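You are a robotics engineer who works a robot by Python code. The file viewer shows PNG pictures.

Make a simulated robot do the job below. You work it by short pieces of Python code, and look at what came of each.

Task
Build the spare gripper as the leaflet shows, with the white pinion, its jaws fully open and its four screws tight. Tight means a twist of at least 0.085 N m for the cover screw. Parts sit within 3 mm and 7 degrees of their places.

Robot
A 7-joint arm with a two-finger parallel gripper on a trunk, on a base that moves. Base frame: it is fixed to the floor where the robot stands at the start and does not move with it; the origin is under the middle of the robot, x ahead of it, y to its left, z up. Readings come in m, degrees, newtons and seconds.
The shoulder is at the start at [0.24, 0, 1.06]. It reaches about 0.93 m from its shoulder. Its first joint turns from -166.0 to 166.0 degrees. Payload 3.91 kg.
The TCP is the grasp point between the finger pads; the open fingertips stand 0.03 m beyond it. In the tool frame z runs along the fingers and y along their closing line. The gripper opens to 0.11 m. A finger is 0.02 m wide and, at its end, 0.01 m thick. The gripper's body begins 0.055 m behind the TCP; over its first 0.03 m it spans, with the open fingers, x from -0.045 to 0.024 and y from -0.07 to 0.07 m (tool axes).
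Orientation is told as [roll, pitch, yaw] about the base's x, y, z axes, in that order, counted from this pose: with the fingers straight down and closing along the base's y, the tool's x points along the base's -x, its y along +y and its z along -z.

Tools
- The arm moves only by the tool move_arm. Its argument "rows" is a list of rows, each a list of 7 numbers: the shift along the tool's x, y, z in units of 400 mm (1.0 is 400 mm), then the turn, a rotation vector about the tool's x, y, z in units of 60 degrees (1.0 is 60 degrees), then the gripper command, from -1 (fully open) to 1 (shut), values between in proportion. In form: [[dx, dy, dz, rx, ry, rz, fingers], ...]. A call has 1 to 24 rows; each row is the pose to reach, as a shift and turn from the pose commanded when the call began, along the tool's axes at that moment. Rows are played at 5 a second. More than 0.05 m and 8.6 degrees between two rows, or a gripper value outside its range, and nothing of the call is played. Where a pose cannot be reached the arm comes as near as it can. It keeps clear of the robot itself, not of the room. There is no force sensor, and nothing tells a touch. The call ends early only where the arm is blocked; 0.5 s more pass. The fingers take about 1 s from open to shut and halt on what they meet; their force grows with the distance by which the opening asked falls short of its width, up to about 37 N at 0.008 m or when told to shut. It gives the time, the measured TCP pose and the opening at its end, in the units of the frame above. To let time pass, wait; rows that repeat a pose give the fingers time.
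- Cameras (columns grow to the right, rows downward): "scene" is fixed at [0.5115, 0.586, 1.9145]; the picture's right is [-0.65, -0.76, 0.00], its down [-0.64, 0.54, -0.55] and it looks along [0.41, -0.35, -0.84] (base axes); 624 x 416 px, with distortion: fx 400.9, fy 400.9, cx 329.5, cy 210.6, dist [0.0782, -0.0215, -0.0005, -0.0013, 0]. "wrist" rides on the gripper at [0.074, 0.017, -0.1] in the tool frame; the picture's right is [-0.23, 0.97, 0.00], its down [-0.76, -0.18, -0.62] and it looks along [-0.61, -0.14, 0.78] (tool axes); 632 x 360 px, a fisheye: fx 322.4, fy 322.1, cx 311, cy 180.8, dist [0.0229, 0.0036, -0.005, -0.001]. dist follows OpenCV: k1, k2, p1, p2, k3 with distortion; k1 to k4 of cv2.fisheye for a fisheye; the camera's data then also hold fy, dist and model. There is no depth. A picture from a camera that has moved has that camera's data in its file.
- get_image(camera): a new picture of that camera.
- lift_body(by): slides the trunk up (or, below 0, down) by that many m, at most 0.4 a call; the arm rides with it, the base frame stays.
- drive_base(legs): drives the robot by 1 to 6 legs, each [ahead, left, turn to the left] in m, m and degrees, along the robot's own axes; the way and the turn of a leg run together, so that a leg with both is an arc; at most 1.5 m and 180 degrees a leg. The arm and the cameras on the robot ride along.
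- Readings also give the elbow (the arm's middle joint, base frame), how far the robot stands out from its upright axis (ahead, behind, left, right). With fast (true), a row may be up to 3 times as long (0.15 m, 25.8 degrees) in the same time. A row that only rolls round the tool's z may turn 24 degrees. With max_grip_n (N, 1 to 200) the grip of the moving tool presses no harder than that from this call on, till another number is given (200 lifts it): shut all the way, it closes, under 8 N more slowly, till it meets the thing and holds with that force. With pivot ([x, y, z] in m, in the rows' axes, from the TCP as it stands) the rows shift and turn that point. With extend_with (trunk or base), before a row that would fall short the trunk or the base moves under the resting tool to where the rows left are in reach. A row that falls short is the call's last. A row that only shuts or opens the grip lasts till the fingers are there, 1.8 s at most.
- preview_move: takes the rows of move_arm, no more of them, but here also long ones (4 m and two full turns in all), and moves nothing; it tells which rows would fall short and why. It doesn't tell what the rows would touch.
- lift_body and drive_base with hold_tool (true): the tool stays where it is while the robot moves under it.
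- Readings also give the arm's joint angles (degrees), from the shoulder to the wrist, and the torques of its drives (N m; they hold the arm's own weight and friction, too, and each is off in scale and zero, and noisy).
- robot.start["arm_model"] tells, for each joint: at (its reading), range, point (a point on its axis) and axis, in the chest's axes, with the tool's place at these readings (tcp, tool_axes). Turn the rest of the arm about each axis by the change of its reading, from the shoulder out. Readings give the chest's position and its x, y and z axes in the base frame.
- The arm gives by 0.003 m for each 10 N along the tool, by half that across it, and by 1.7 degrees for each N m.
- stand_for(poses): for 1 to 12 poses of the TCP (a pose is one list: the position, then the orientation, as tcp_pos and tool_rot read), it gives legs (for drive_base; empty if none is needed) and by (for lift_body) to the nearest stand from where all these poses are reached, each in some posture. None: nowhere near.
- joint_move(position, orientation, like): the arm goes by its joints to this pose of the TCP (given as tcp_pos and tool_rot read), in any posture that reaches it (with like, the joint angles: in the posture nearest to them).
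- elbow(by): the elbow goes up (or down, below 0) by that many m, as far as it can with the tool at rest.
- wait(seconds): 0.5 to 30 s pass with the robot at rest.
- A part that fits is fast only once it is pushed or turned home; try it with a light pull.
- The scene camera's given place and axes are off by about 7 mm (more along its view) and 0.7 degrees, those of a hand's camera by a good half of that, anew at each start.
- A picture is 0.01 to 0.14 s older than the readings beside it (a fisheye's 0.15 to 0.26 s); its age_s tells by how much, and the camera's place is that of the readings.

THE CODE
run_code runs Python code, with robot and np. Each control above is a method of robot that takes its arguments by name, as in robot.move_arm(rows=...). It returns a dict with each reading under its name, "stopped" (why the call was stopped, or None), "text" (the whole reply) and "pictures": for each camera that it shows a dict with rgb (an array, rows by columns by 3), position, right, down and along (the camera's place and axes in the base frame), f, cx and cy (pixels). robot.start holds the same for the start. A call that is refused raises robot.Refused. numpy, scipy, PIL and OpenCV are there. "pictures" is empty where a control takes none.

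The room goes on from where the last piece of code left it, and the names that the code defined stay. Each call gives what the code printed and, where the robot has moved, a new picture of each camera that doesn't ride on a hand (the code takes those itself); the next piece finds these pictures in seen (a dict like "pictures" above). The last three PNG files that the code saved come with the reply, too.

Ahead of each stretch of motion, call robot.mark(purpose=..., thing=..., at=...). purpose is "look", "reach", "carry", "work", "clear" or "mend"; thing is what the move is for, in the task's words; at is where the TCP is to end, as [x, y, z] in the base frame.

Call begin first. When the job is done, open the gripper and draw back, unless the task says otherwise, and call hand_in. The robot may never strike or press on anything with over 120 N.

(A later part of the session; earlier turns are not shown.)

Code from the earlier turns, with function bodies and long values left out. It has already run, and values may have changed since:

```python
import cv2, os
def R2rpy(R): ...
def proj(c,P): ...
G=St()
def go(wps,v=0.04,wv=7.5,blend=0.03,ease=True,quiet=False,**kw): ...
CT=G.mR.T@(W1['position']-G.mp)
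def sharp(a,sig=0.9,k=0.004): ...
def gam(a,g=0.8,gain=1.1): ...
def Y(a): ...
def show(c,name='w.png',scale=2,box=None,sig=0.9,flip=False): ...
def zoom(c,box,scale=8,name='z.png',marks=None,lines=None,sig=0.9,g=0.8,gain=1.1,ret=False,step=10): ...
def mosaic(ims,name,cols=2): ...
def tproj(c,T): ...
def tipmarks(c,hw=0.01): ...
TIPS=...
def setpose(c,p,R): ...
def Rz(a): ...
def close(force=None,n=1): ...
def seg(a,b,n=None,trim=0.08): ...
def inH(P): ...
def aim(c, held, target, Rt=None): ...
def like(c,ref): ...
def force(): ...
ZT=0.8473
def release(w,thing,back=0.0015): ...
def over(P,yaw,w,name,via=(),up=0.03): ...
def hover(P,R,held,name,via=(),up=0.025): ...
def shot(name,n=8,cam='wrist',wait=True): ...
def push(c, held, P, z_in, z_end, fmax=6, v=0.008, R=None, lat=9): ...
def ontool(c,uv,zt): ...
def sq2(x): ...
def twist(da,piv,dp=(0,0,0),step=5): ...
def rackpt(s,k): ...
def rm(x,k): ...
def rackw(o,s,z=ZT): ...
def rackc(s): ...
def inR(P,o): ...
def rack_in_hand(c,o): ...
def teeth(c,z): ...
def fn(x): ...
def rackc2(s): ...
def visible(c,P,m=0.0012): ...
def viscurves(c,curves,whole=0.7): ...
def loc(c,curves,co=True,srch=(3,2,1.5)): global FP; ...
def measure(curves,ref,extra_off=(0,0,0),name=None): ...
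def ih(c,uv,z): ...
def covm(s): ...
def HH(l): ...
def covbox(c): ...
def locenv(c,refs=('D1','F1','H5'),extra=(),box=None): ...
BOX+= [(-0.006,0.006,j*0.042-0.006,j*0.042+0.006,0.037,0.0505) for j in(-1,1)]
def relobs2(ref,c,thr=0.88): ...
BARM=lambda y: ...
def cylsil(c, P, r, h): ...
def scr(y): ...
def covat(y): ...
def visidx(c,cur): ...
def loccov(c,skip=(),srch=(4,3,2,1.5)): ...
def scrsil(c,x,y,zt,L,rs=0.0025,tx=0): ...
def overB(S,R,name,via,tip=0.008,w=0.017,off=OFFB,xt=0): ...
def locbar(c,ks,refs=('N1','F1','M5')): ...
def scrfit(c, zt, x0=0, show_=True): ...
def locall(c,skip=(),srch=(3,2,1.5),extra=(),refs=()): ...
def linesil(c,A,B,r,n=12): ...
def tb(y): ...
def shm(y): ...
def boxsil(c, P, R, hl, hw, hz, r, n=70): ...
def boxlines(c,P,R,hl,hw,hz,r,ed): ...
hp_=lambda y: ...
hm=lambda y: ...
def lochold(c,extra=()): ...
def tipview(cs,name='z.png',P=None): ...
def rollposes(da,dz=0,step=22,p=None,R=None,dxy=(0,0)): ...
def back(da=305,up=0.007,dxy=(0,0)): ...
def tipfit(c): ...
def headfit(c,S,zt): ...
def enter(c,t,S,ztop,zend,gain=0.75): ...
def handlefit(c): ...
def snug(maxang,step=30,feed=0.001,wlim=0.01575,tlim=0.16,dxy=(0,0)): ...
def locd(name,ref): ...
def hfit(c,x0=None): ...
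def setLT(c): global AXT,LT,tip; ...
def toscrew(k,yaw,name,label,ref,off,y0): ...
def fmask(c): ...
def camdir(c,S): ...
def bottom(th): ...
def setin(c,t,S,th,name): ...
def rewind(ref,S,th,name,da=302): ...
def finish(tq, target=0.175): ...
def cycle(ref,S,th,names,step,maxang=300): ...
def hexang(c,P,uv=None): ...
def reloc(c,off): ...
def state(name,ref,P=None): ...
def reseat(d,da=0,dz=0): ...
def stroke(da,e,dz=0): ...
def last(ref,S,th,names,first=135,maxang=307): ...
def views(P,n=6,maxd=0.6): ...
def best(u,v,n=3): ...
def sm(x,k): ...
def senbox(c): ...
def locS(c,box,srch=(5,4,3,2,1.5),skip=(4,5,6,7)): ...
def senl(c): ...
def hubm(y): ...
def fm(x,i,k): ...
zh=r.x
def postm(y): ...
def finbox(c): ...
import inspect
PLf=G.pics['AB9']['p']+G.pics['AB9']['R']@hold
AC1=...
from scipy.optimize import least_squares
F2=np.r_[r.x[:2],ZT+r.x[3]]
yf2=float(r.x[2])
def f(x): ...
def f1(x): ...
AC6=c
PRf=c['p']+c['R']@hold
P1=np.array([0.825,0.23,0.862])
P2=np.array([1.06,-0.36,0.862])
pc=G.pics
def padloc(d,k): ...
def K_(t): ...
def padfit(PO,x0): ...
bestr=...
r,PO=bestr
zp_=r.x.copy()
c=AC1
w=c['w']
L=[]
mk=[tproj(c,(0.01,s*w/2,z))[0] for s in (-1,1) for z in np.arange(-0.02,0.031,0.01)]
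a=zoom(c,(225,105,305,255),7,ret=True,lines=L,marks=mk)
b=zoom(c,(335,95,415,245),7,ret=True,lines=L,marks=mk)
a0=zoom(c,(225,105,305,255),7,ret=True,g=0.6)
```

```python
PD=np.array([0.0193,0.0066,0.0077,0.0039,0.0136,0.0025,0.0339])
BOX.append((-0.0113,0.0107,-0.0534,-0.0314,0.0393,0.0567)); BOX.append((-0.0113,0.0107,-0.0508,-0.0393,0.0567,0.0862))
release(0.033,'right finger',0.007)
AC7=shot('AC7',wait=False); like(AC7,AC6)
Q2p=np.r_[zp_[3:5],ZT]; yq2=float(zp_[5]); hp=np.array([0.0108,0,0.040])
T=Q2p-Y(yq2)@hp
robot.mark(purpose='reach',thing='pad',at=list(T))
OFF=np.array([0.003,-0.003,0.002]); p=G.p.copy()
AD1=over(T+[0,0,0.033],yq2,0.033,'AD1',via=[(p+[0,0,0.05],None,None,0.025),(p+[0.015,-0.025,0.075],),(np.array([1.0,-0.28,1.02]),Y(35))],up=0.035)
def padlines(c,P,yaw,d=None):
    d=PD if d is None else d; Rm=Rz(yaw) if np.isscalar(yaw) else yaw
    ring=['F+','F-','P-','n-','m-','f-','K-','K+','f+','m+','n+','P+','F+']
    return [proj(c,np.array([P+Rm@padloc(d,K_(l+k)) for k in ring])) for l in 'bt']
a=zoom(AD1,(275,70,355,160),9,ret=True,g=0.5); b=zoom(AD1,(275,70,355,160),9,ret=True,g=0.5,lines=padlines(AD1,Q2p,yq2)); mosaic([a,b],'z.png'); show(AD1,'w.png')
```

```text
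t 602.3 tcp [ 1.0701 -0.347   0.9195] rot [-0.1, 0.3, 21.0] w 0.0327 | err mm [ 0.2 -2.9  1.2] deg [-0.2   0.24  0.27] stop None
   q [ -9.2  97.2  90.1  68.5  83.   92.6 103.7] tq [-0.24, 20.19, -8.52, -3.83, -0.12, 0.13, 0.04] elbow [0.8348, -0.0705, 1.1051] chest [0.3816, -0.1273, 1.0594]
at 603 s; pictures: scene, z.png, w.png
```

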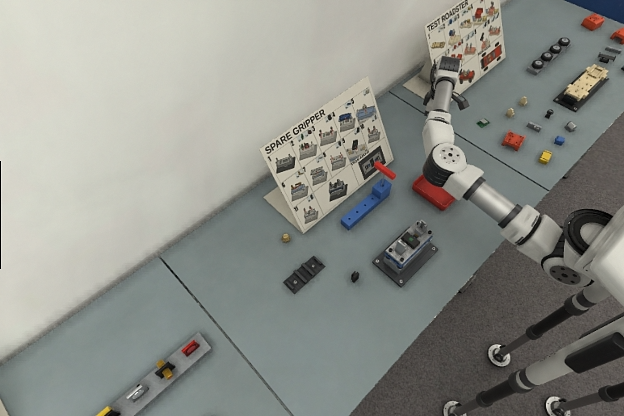

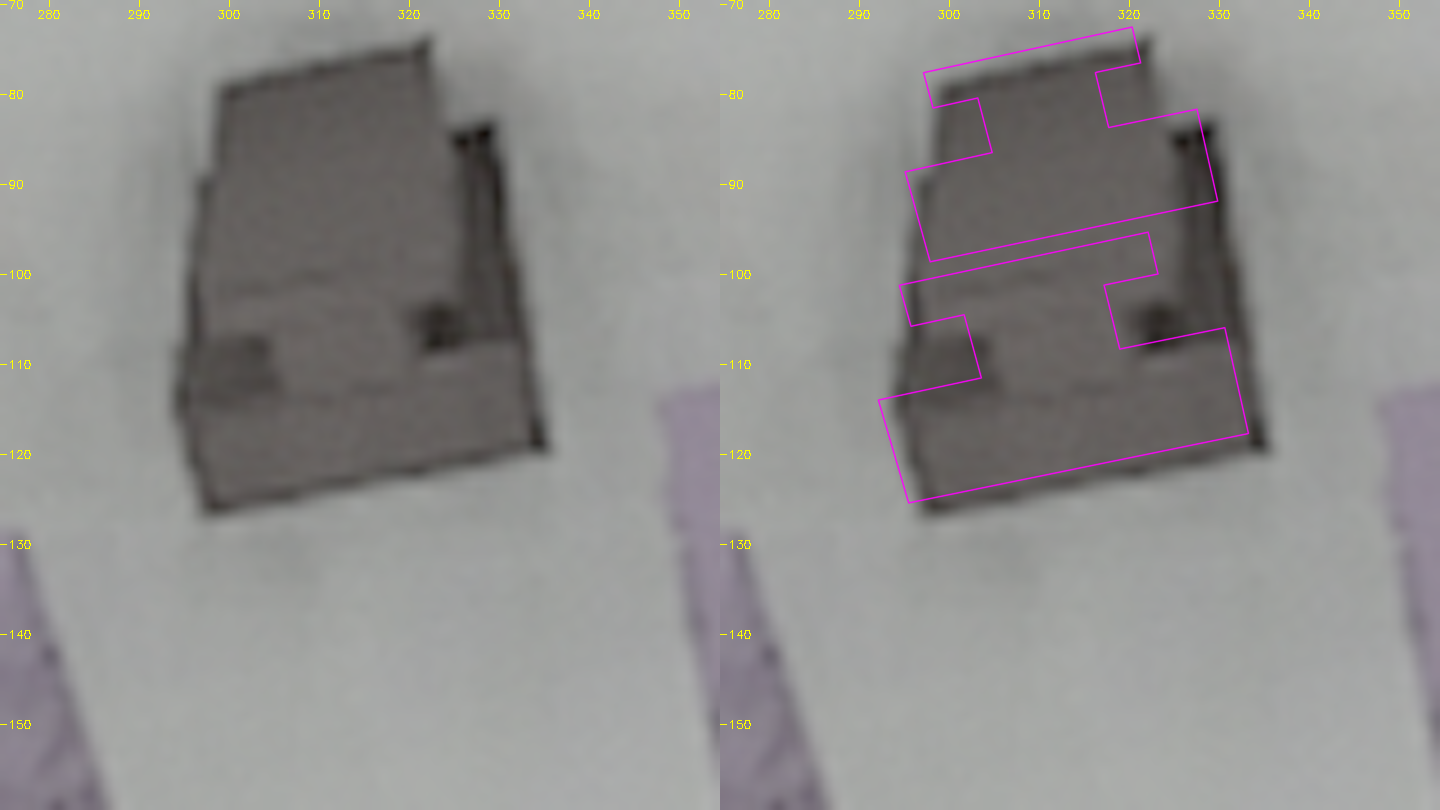

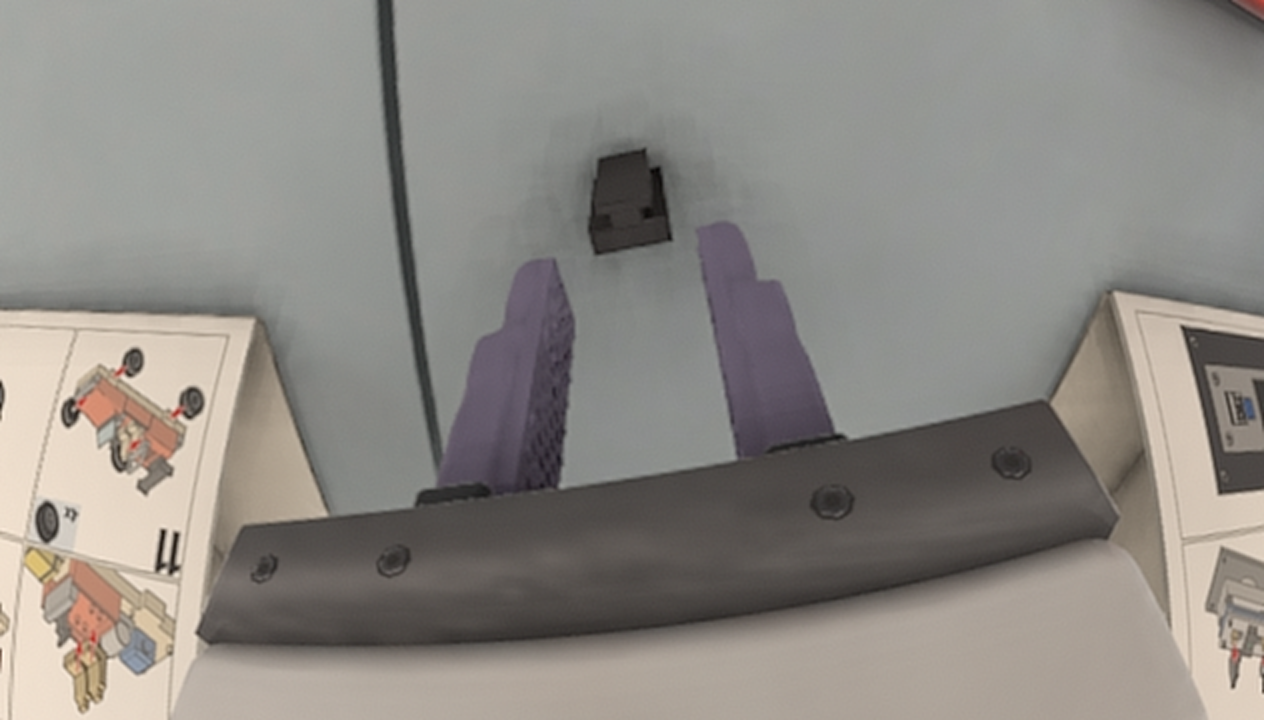

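```python
def padone(c,D,P0,y0,sz=0.0015,quiet=False):
    def f(x): return np.r_[(proj(c,np.array([x[:3]+Rz(x[3])@padloc(PD,K_(k)) for k in D]))-np.array(list(D.values()))).ravel(),(x[2]-P0[2])/sz*0.4]
    r=least_squares(f,np.r_[P0,y0],x_scale=[.001,.001,.001,1]); 
    if not quiet: print('pad',r.x,np.round(r.fun,1),'in tool mm',c['R'].T@(r.x[:3]-c['p'])*1000)
    return r.x[:3],float(r.x[3])
def padcurves(d=None):
    d=PD if d is None else d; p=lambda k:padloc(d,K_(k))
    return [seg(p('bK-'),p('bK+'),7,0.15),seg(p('tF-'),p('tF+'),9,0.12),seg(p('bP+'),p('tP+'),10,0.1),seg(p('tP-'),p('tF-'),3,0.25),seg(p('tP+'),p('tF+'),3,0.25)]
D1_={'bK-':(298.8,79.0),'bK+':(322.5,73.8),'bP+':(329.6,82.8),'bP-':(296.5,89),'tF-':(297,127.2),'tF+':(335.5,119.8),'tP-':(293.8,115)}
Q2p,yq2=padone(AD1,D1_,Q2p,yq2); Q2p_=Q2p.copy()
p1,R1=aim(AD1,hp,Q2p,Y(yq2))
go([(p1+[0,0,0.025],R1,None),(p1+[0,0,0.001],None,None,0.015)])
AD2=shot('AD2'); like(AD2,AD1)
a=zoom(AD2,(270,80,360,190),8,ret=True,g=0.5); b=zoom(AD2,(270,80,360,190),8,ret=True,g=0.5,lines=padlines(AD2,Q2p,yq2)); mosaic([a,b],'z.png')
```

```text
pad [ 1.0628 -0.35    0.849  19.7431] [ 0.1 -0.6 -0.1 -0.1 -0.1  0.3  0.1  0.5  0.1 -0.3 -0.2 -0.1  0.1  0.3  0.4] in tool mm [10.4927  0.9685 71.3325]
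t 603.9 tcp [ 1.0697 -0.3473  0.8916] rot [-0.1, 0.3, 19.8] w 0.0327 | err mm [-0.3 -4.   3.6] deg [-0.2   0.25  0.06] stop None
   q [ -9.6  95.1  91.5  69.7  84.5  90.3 104.4] tq [-0.78, 20.39, -8.53, -3.47, -0.07, 0.13, -0.02] elbow [0.8358, -0.0709, 1.0903] chest [0.3816, -0.1273, 1.0594]
at 604 s; pictures: scene, z.png
```

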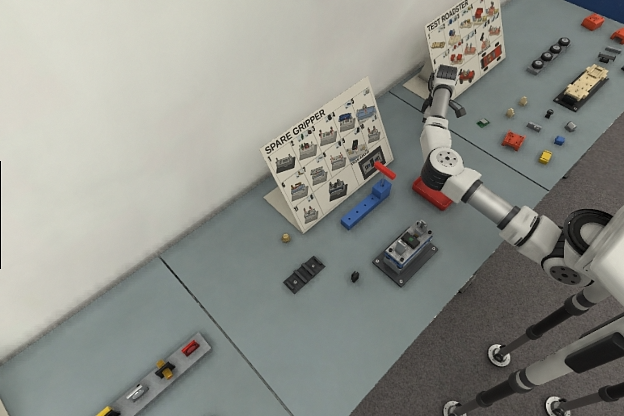

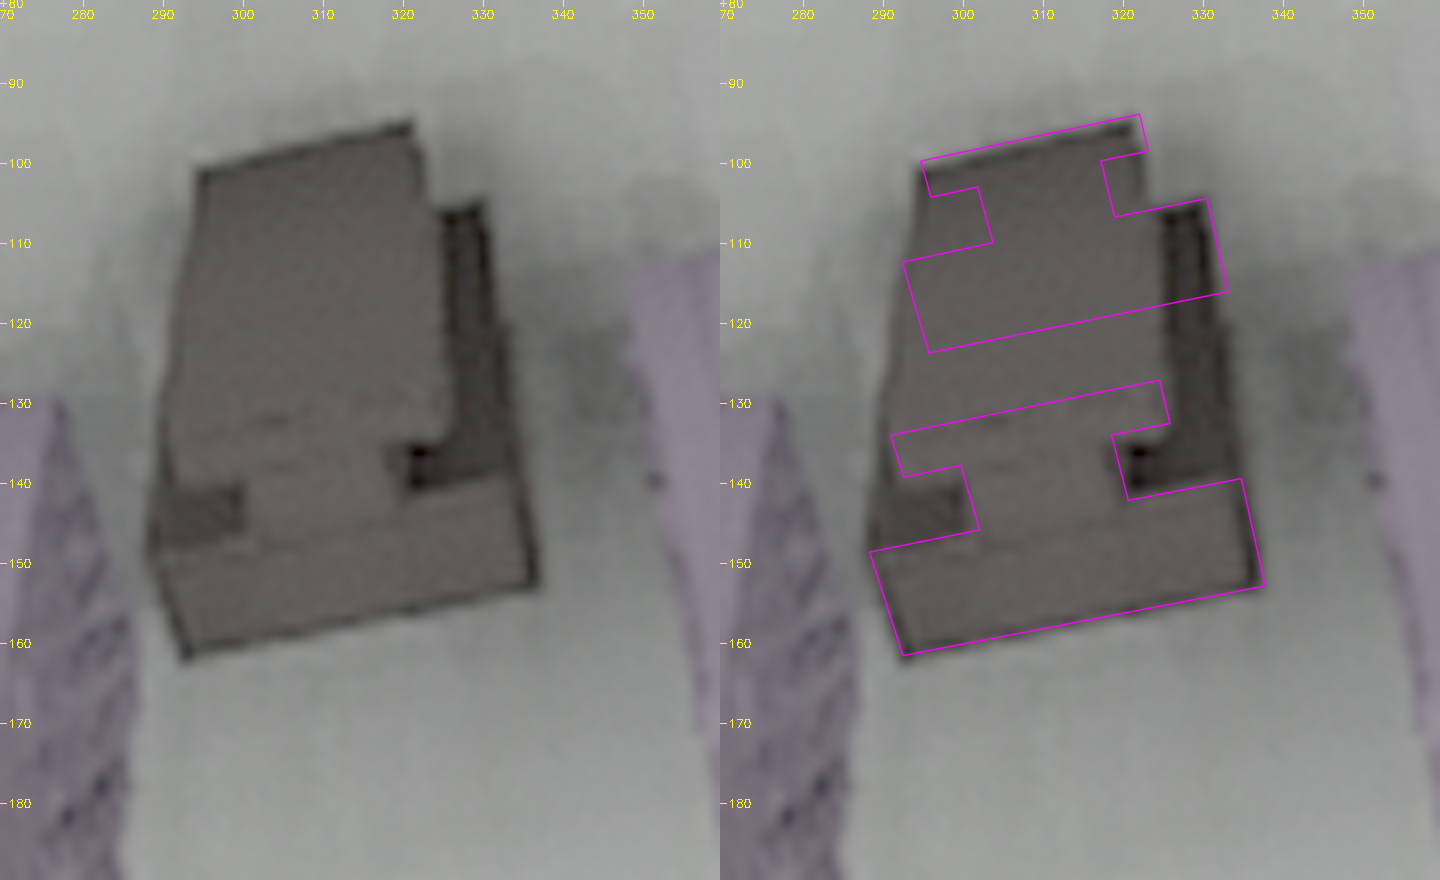

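```python
D2_={'bK-':(294.2,100.4),'bK+':(321.3,94.3),'bP+':(330.2,104.3),'tF-':(292.3,162.5),'tF+':(337.3,153.2),'tP-':(288,148.5)}
q,yy=padone(AD2,D2_,Q2p,yq2); h=AD2['R'].T@(q-AD2['p'])
if 0.0102<h[0]<0.0118:
    close(30); AD3=shot('AD3'); like(AD3,AD2)
    a=zoom(AD3,(270,80,360,190),8,ret=True,g=0.5); b=zoom(AD3,(270,80,360,190),8,ret=True,g=0.5,lines=padlines(AD3,q,yy)); mosaic([a,b],'z.png')
```

```text
pad [ 1.0631 -0.3501  0.8489 20.2497] [ 0.  -0.2  0.2 -0.1 -0.2  0.3 -0.1 -0.5  0.1 -0.2 -0.1  0.7 -0. ] in tool mm [10.5881 -0.2018 41.032 ]
t 605.4 tcp [ 1.0697 -0.3472  0.8918] rot [-0.1, 0.3, 19.8] w 0.019 | err mm [-0.3 -3.9  3.8] deg [-0.2   0.25  0.06] stop None
   q [ -9.6  95.1  91.5  69.7  84.5  90.3 104.3] tq [-0.42, 19.31, -8.02, -3.71, -0.19, 0.22, 0.05] elbow [0.8358, -0.0709, 1.0903] chest [0.3815, -0.1273, 1.0594]
at 606 s; pictures: scene, z.png
```

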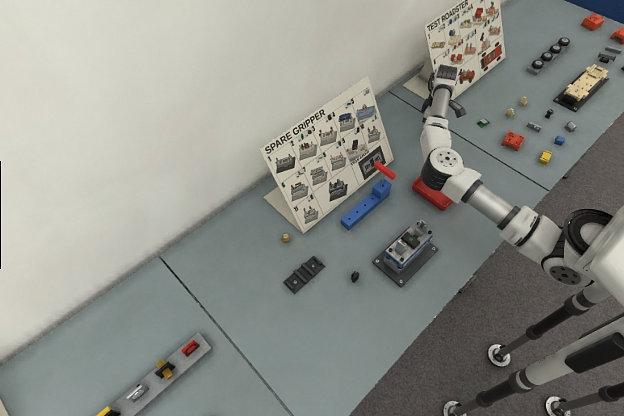

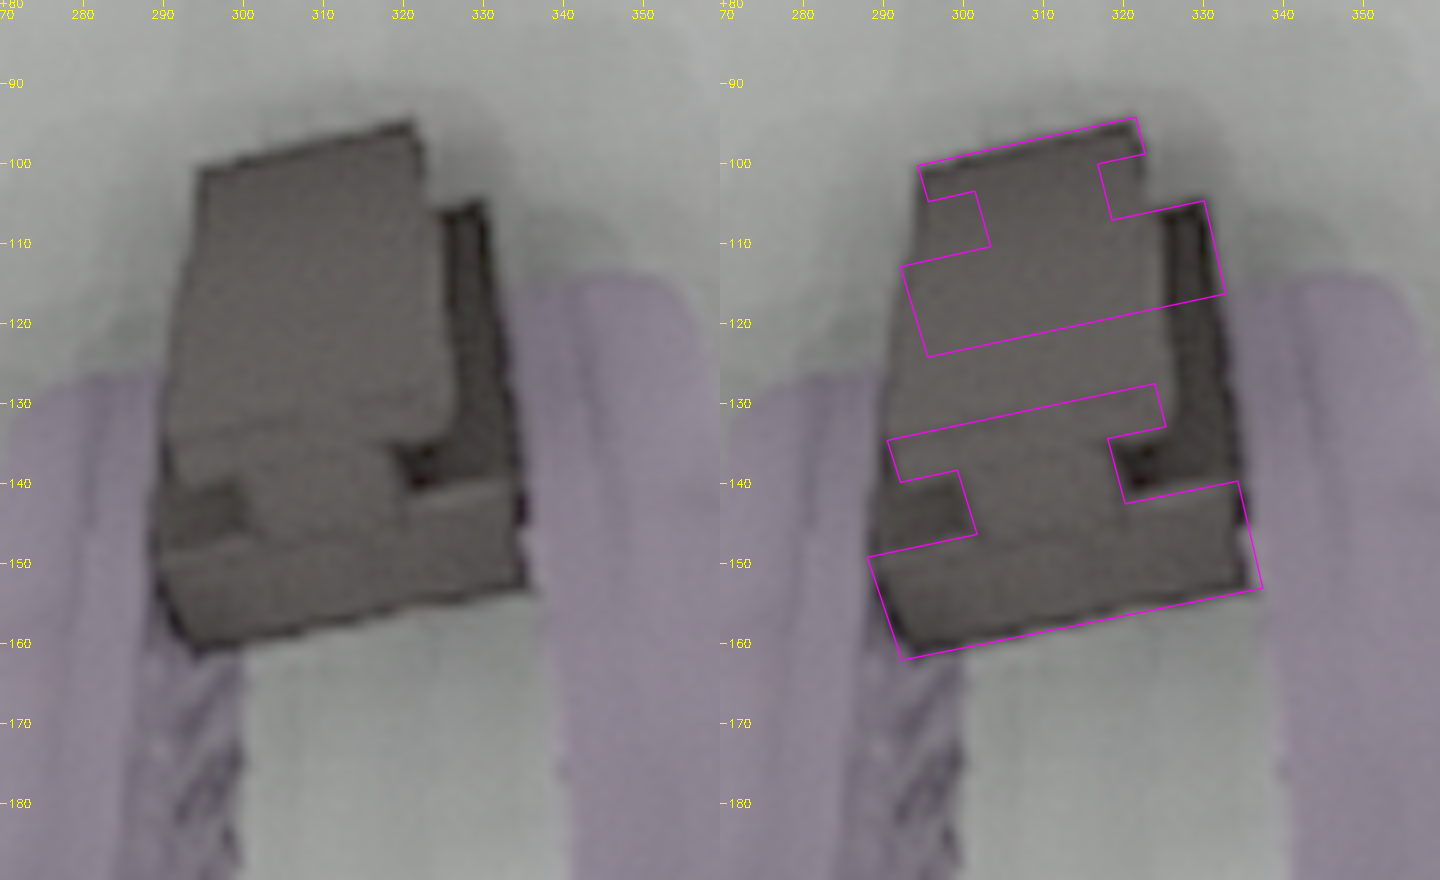

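```python
def ortho(c,O,Rm,half=(0.014,0.014),res=0.00004,g=0.8,lines=None):
    # top view of the plane z=0 of frame (O,Rm): picture up = +u, left = +v
    us=np.arange(half[0],-half[0],-res); vs=np.arange(half[1],-half[1],-res); U,V=np.meshgrid(us,vs,indexing='ij')
    P=O+np.c_[U.ravel(),V.ravel(),np.zeros(U.size)]@Rm.T; uv=proj(c,P).astype(np.float32).reshape(*U.shape,2)
    if 'sh' not in c: c['sh']=sharp(c['f32'],0.9,0.012); c['shsig']=0.9
    a=np.ascontiguousarray(gam(cv2.remap(c['sh'].astype(np.float32),uv[...,0],uv[...,1],cv2.INTER_CUBIC),g,1.1))
    for m in range(-12,13,1):
        r_=int((half[0]-m/1000)/res); c_=int((half[1]-m/1000)/res)
        cv2.line(a,(0,r_),(8,r_),(255,255,0),1); cv2.line(a,(c_,0),(c_,8),(255,255,0),1)
        if m%2==0: cv2.putText(a,str(m),(10,r_+4),0,0.4,(255,255,0),1); cv2.putText(a,str(m),(c_-6,22),0,0.4,(255,255,0),1)
    for L in (lines or []):
        col=(255,0,255)
        if isinstance(L,tuple): L,col=L
        L=np.array(L); cv2.polylines(a,[(np.c_[(half[1]-L[:,1])/res,(half[0]-L[:,0])/res]*16).astype(np.int32)],False,col,1,cv2.LINE_AA,4)
    return a
AC0=pc['AC0']; like(AC0,pc['AB9']); locS(AC0,(-0.011,0.011,0.030,0.052,0.0396,0.0865)); locS(AC7,(-0.0113,0.0107,-0.0534,-0.0314,0.0393,0.0862))
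TL=PLf+[0,0,0.0469]; TR=PRf+[0,0,0.0469]
ims=[ortho(AC0,TL,Rz(274.5)),ortho(AC7,TR,Rz(94.5)),ortho(AC1,np.r_[F2[:2],F2[2]+0.0469],Rz(yf2)),ortho(pc['AB2'],np.r_[zh[:2],ZT+0.0469],Rz(zh[2]))]
mosaic(ims,'z.png',2)
```

```text
pose: 0 pts 127 edge, med 3.37 px, sd mm [0.06 0.09 0.1 ] tool [0.7815 0.1121 0.9754] [-0.18 -0.46 94.59] -cmd [-0.5 -4.   3.8] [ 0.54 -0.37  0.18]
pose: 0 pts 118 edge, med 0.33 px, sd mm [0.08 0.1  0.21] tool [0.7863 0.03   0.9815] [-0.34  0.38 94.34] -cmd [-0.4 -3.6  9.8] [-0.12 -0.54 -0.05]
at 606 s; pictures: z.png
```

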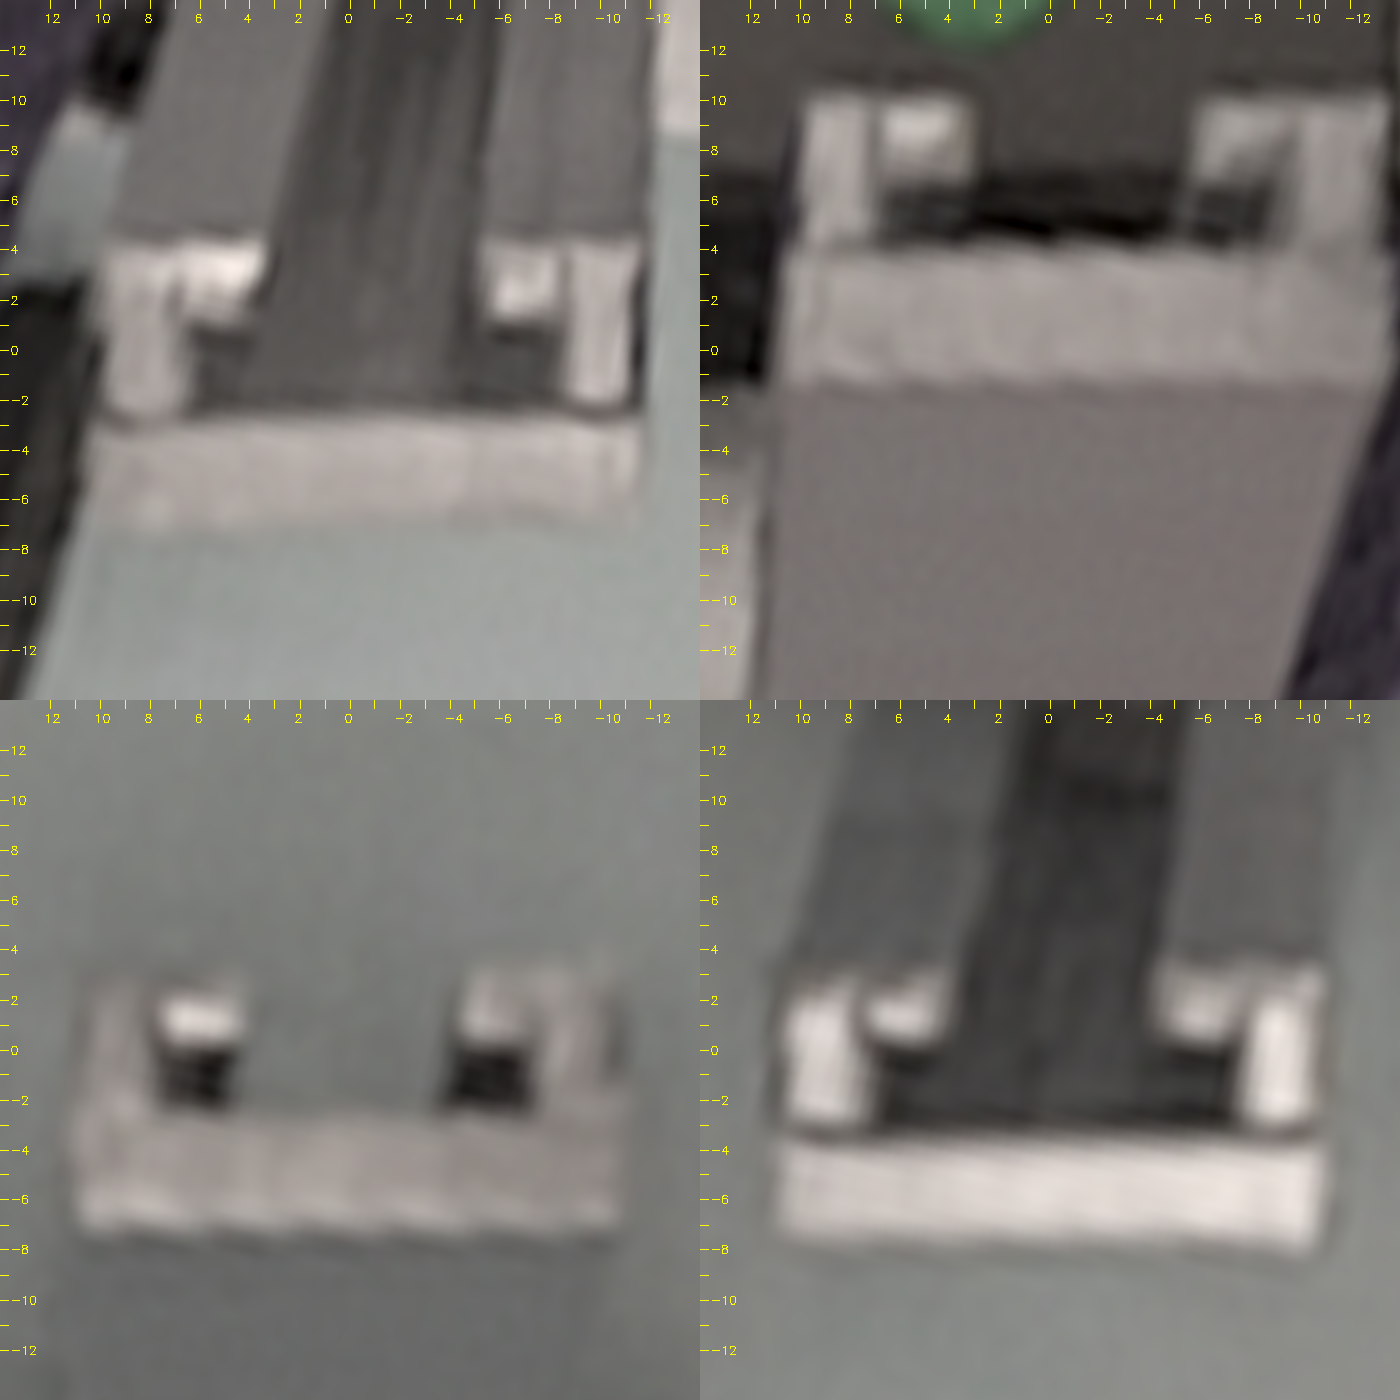

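```python
print(AC6['tp'],AC7['tp'],AC6['cp'],AC7['cp'])
a=zoom(AC6,(220,20,410,230),4,ret=True); b=zoom(AC7,(220,20,410,230),4,ret=True,lines=[proj(AC7,l) for l in AC7['cv']]); mosaic([a,b],'z.png')
```

```text
[0.7857 0.0312 0.9751] [0.7861 0.0309 0.9749] [0.7866 0.0336 0.9647] [0.7866 0.0336 0.9717]
at 606 s; pictures: z.png
```

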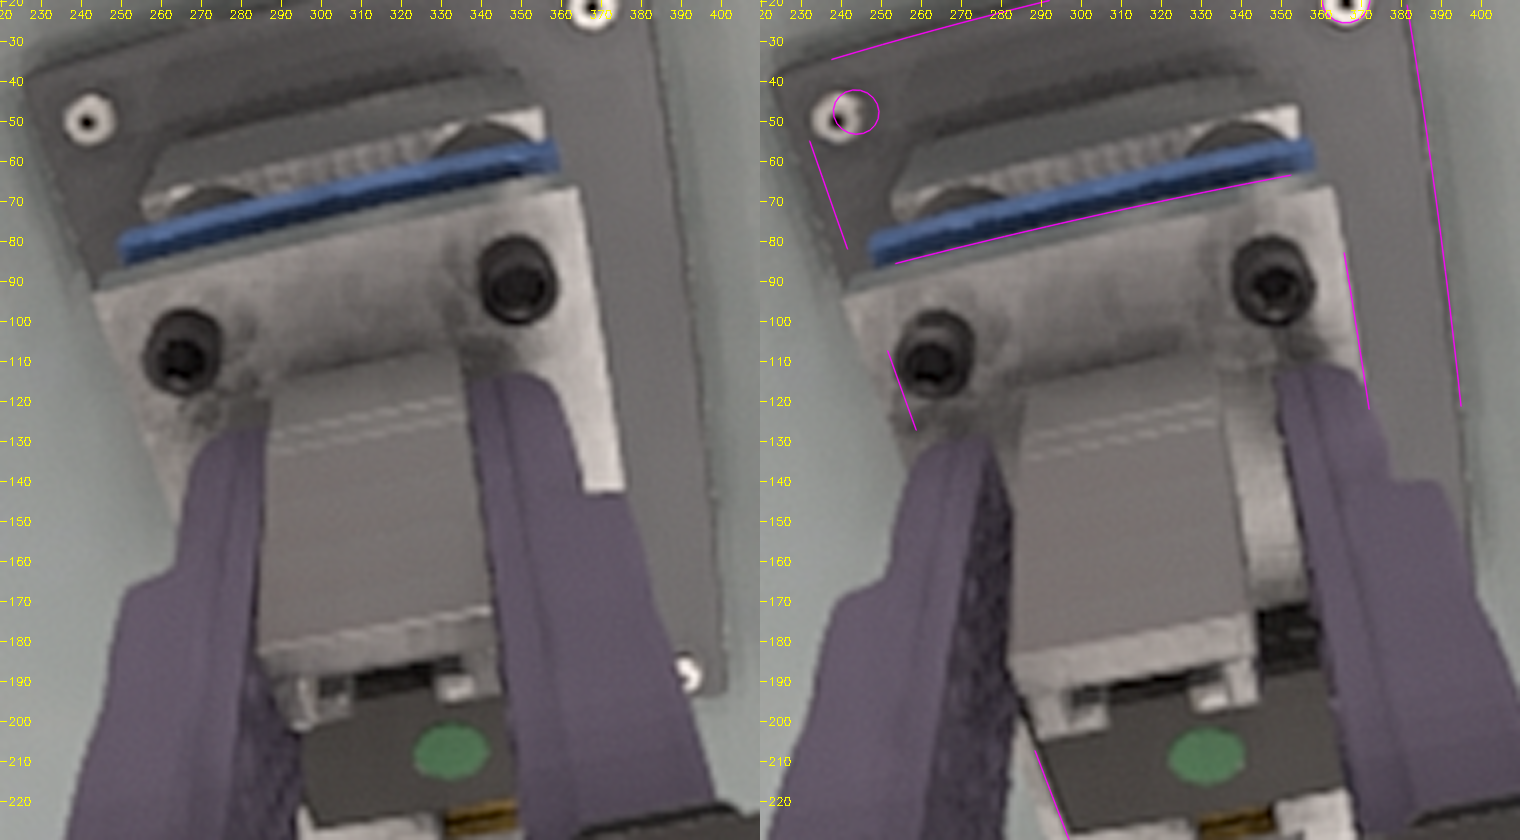

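```python
setpose(AC7,AC6['p'].copy(),AC6['R'].copy()); locS(AC7,(-0.0113,0.0107,-0.0534,-0.0314,0.0393,0.0862))
D3_={'bK-':(294.3,100.4),'bK+':(321.5,94.3),'bP+':(330.3,104.3),'tF-':(293,162.2),'tF+':(336.8,153.3),'tP-':(288,148.5)}
q,yy=padone(AD3,D3_,q,yy); hp=AD3['R'].T@(q-AD3['p']); print(hp, yy-R2rpy(AD3['R'])[2])
SR=TR+Rz(94.5)@[0.0037,0,0]; print(inH(SR)*1000)
robot.mark(purpose='carry',thing='pad',at=list(SR-Y(94.5)@hp+[0,0,-0.0297]))
OFF=np.array([0.0,-0.0045,0.002]); p=G.p.copy()
AD4=hover(SR+[0,0,0.0045],94.3,hp,'AD4',via=[(p+[0,0,0.04],None,None,0.025),(p+[-0.04,0.04,0.14],Y(35))],up=0.03)
def padbox(c):
    q=inH(c['p']+c['R']@hp); return (q[0]-0.010,q[0]+0.010,q[1]-0.007,q[1]+0.007,q[2],q[2]+0.034)
c=AD4; locS(c,padbox(c)); print(inH(c['p']+c['R']@hp)*1000)
zoom(c,(260,50,370,170),9,g=0.6); show(c,'w.png')
```

```text
pose: 0 pts 123 edge, med 0.84 px, sd mm [0.08 0.09 0.2 ] tool [0.7856 0.0301 0.9732] [-0.16 -0.19 94.42] -cmd [-1.  -3.5  1.4] [ 0.43 -0.31  0.03]
pad [ 1.0633 -0.35    0.8484 20.2072] [ 0.1 -0.1  0.1 -0.  -0.2  0.4 -0.6 -0.3  0.5 -0.4  0.1  0.5 -0.1] in tool mm [10.3142 -0.2233 41.5459]
[ 0.0103 -0.0002  0.0415] 0.46404973822633977
[ -0.5625 -38.6415  86.0814]
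t 610.3 tcp [0.7859 0.0449 1.0339] rot [0.2, 0.0, 94.6] w 0.019 | err mm [ 0.3 -2.5  3.7] deg [-0.02  0.2   0.3 ] stop None
   q [-91.6 105.9  67.  126.   63.4  98.3  50. ] tq [-0.58, 12.25, -7.85, -6.23, -0.16, 0.2, 0.03] elbow [0.4794, 0.2229, 1.1682] chest [0.3818, -0.1271, 1.0585]
pose: 0 pts 155 edge, med 0.85 px, sd mm [0.1  0.12 0.19] tool [0.7857 0.044  1.0318] [-0.18 -0.03 94.56] -cmd [ 0.1 -3.3  1.6] [ 0.05 -0.18  0.26]
[ -0.1884 -37.4716  90.2058]
z.png px = (X+.5)/9-.5+260, (Y+.5)/9-.5+50
at 611 s; pictures: scene, z.png, w.png
```

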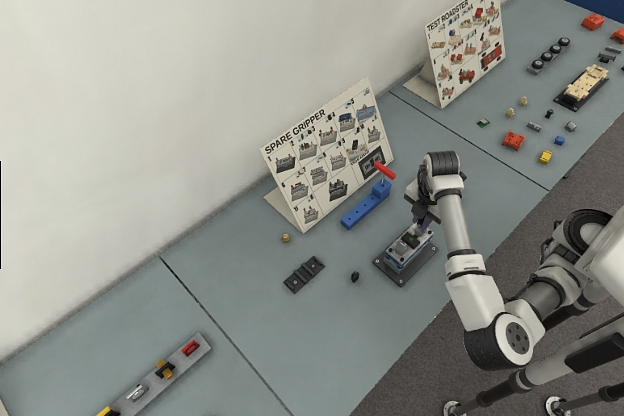

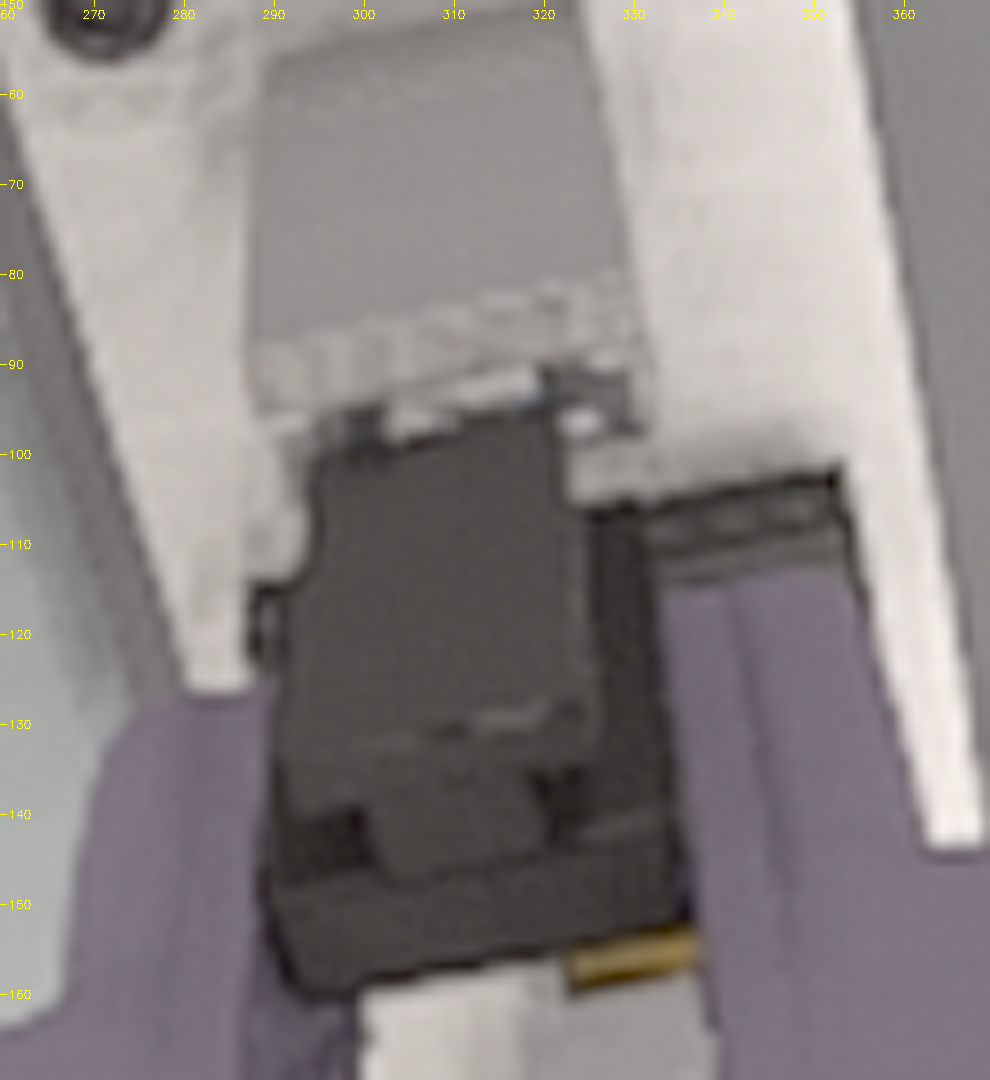

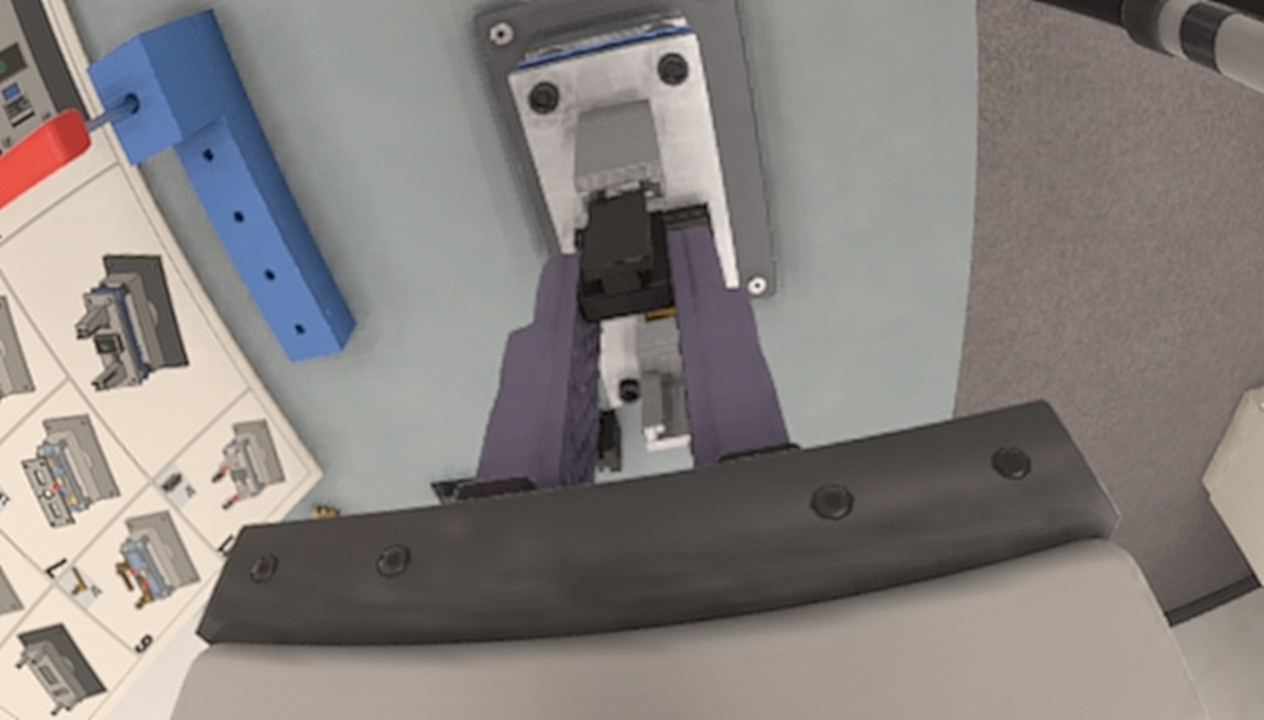

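```python
SLOT=np.array([(3.1,10.9),(3.1,4.3),(0.1,4.3),(0.1,7.4),(-3,7.4),(-3,-7.4),(0.1,-7.4),(0.1,-4.3),(3.1,-4.3),(3.1,-10.9),(-7.3,-10.9),(-7.3,10.9),(3.1,10.9)])/1000
ring=['F+','F-','P-','n-','m-','f-','K-','K+','f+','m+','n+','P+','F+']
RT0=Y(0).T   # pad axes in the tool frame
def padover(c,O,yaw,hp):
    P=np.array([c['p']+c['R']@(hp+RT0@padloc(PD,K_('b'+k))) for k in ring]); L=(P-O)@Rz(yaw)
    return [(SLOT,(0,255,0)),(L[:,:2],(255,0,255))]
c=AD4
Lp_=[tproj(c,np.array([hp+RT0@padloc(PD,K_(l+k)) for k in ring])) for l in 'bt']
a=zoom(c,(275,75,350,170),7.3,ret=True,g=0.5,lines=Lp_); a2=zoom(AD3,(275,75,350,170),7.3,ret=True,g=0.5,lines=Lp_)
b=ortho(c,TR,Rz(94.5),g=0.8,lines=padover(c,TR,94.5,hp)); b2=ortho(c,TR,Rz(94.5),g=1.3)
mosaic([a2,a,b2,b],'z.png',2)
```

```text
at 611 s; pictures: z.png
```

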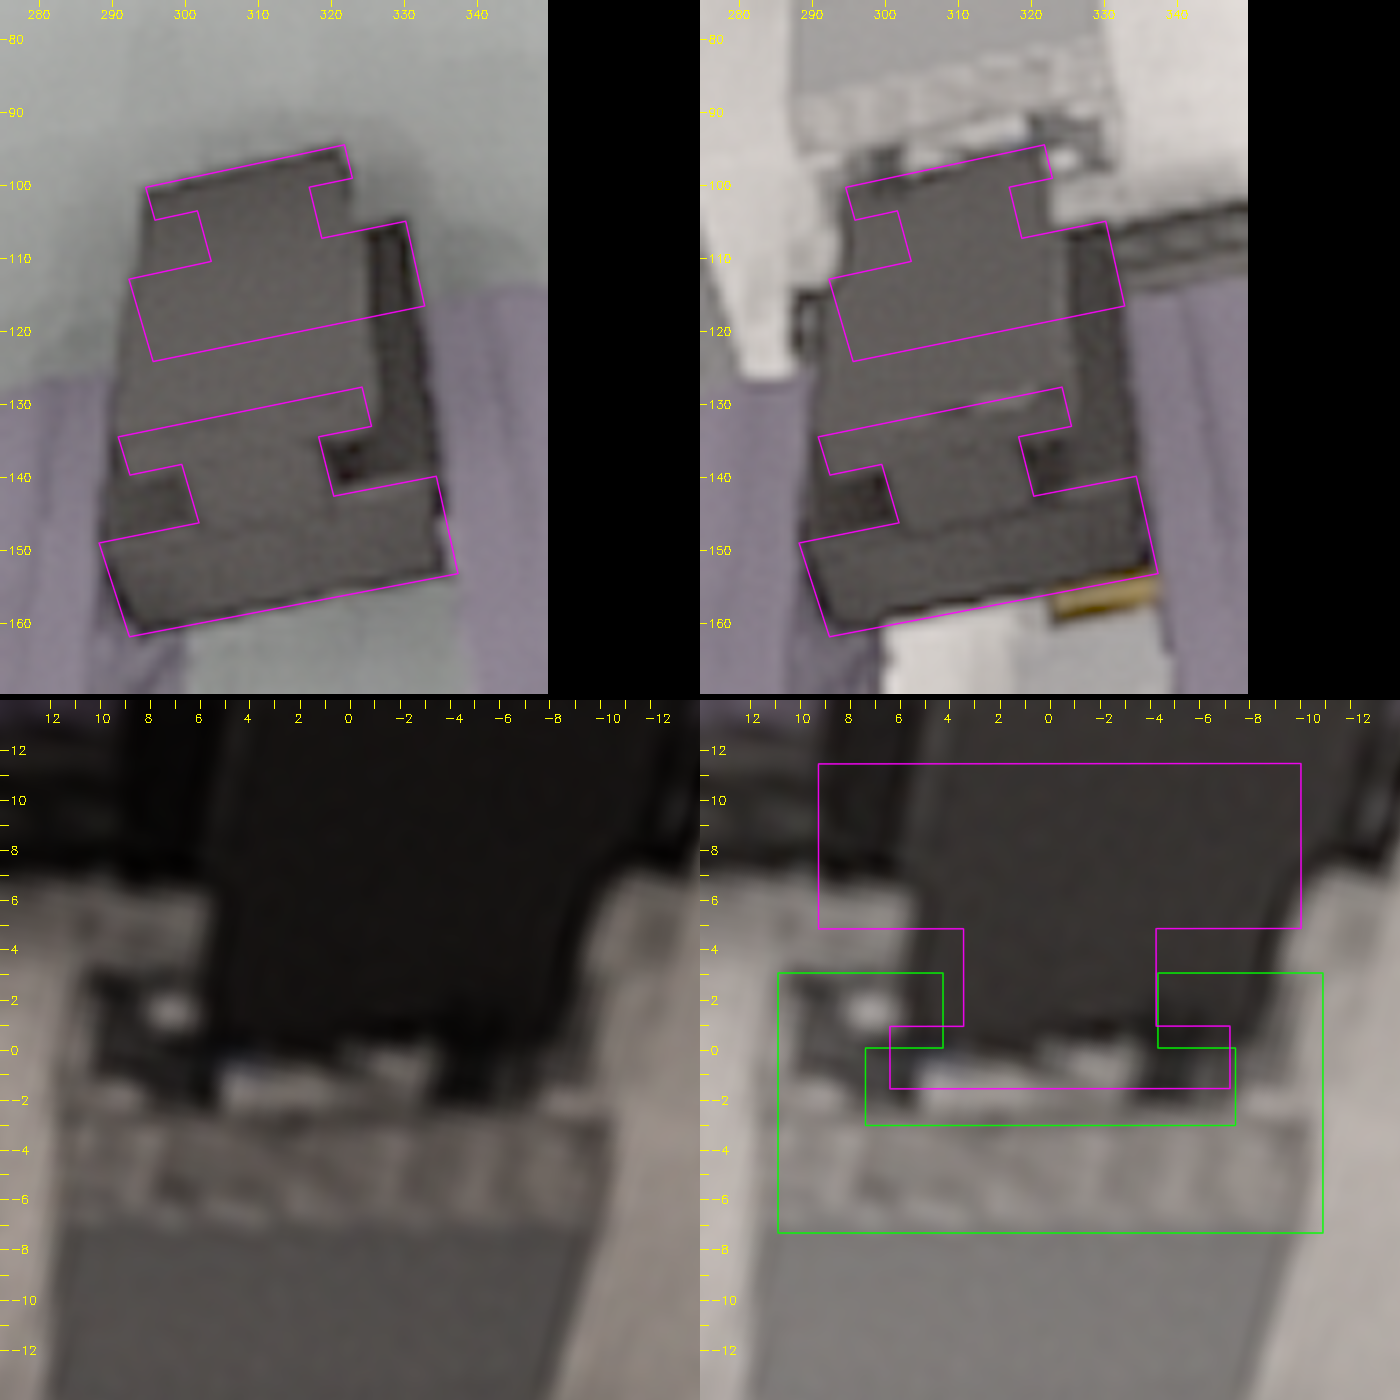

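```python
SR=TR+Rz(94.5)@[0.00395,0.00045,0]
robot.mark(purpose='work',thing='pad',at=list(SR-Y(94.5)@hp+[0,0,-0.0297]))
ok=push(AD4,hp,SR,SR[2]-0.0035,None,fmax=6,R=Y(94.1))
c=shot('AD5'); like(c,AD4); locS(c,padbox(c)); print(inH(c['p']+c['R']@hp)*1000, inH(SR)*1000); AD5=c
a=zoom(c,(275,75,350,170),7.3,ret=True,g=0.5,lines=Lp_)
b=ortho(c,TR,Rz(94.5),g=0.8,lines=padover(c,TR,94.5,hp))
mosaic([a,b],'z.png',2)
```

```text
push N [ 0.3 -0.3 -1.1] dtq [ 0.22 -0.13  0.2   0.4   0.04 -0.06 -0.05]
pose: 0 pts 147 edge, med 0.33 px, sd mm [0.09 0.11 0.18] tool [0.7846 0.0434 1.0246] [-0.22 -0.02 94.17] -cmd [-0.4 -3.   2.1] [ 0.09 -0.4   0.32]
[ -1.3553 -37.9953  83.0629] [ -1.0126 -38.3917  86.0814]
at 612 s; pictures: scene, z.png
```

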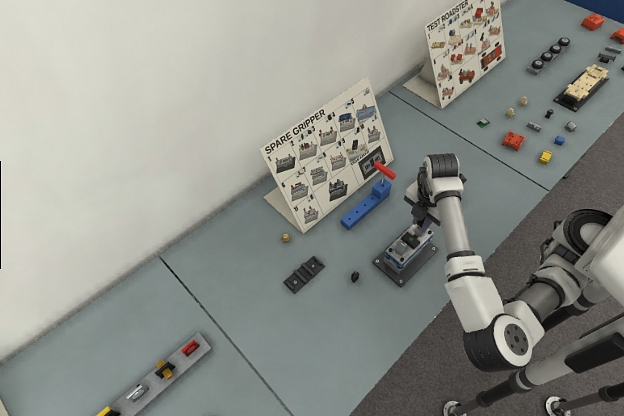

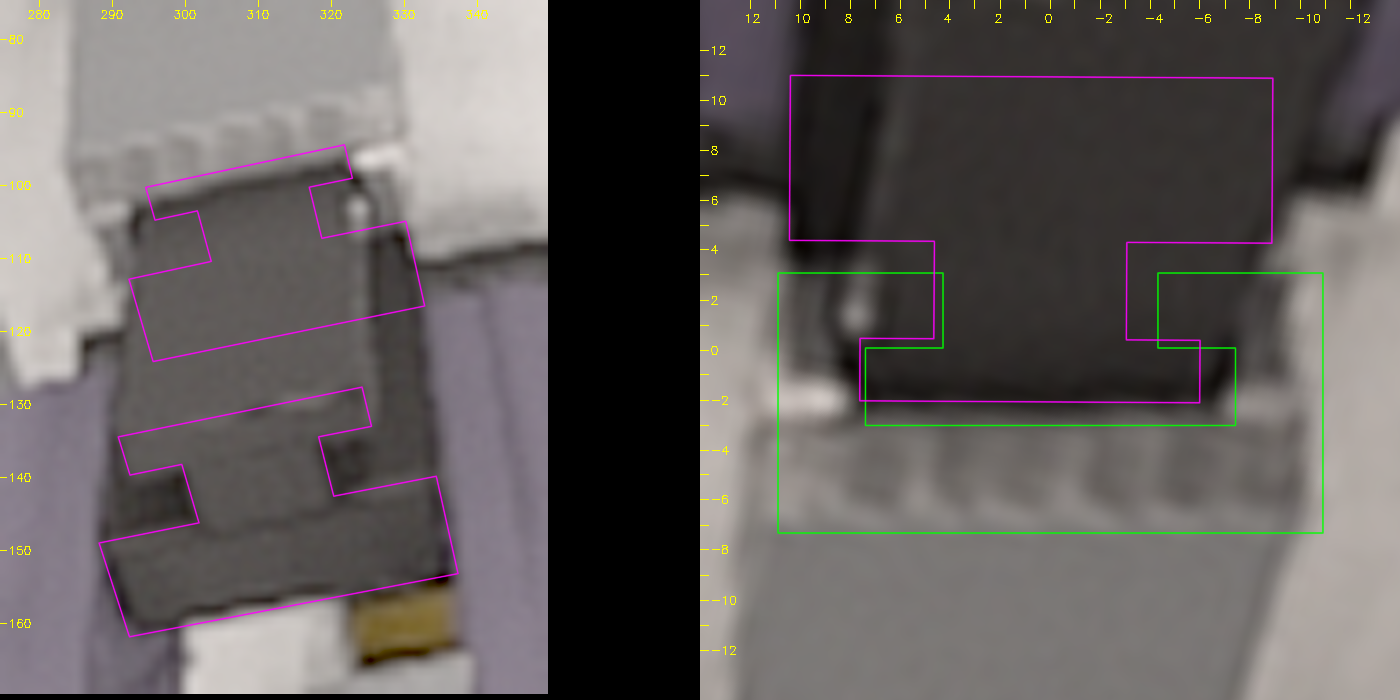

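```python
go([(G.p+[0,0,-0.012],None,None,0.006)]); F=force()
if F[2]>-7 and np.hypot(*F[:2])<7:
    go([(G.p+[0,0,-0.013],None,None,0.006)]); F=force()
c=shot('AD6'); like(c,AD5); locS(c,padbox(c)); print(inH(c['p']+c['R']@hp)*1000, inH(SR)*1000); AD6=c
a=zoom(c,(265,75,365,180),7.3,ret=True,g=0.5,lines=Lp_)
b=ortho(c,TR,Rz(94.5),g=0.8,lines=padover(c,TR,94.5,hp))
mosaic([a,b],'z.png',2)
```

```text
t 613.4 tcp [0.7838 0.0446 1.0134] rot [0.0, 0.0, 94.1] w 0.019 | err mm [-1.3 -1.8  2.9] deg [ 0.05 -0.18  0.26] stop None
   q [-91.9 104.5  69.  127.9  65.5  97.   50. ] tq [-1.2, 12.03, -7.54, -5.58, -0.12, 0.18, 0.05] elbow [0.4763, 0.2273, 1.1595] chest [0.3818, -0.1271, 1.0585]
   push N [-0.2  0.1 -1.5] dtq [-0.58 -0.55  0.13  0.64  0.02 -0.03  0.04]
t 614.7 tcp [0.7824 0.0434 1.0013] rot [-0.2, 0.2, 94.1] w 0.019 | err mm [-2.7 -3.   3.8] deg [-0.14 -0.39  0.26] stop None
   q [-92.2 103.5  70.3 129.   67.1  96.   49.7] tq [-1.03, 11.82, -6.35, -4.41, -0.44, 0.73, -0.01] elbow [0.4788, 0.2298, 1.1539] chest [0.3818, -0.1272, 1.0585]
   push N [-3.1  0.1 -4.4] dtq [-0.41 -0.76  1.32  1.81 -0.3   0.52 -0.02]
pose: 0 pts 140 edge, med 0.53 px, sd mm [0.07 0.08 0.15] tool [0.7836 0.0431 1.0005] [-0.46 -0.06 94.23] -cmd [-1.5 -3.3  2.9] [ 0.14 -0.63  0.38]
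[ -2.2152 -38.2227  58.8911] [ -1.0126 -38.3917  86.0814]
at 615 s; pictures: scene, z.png
```

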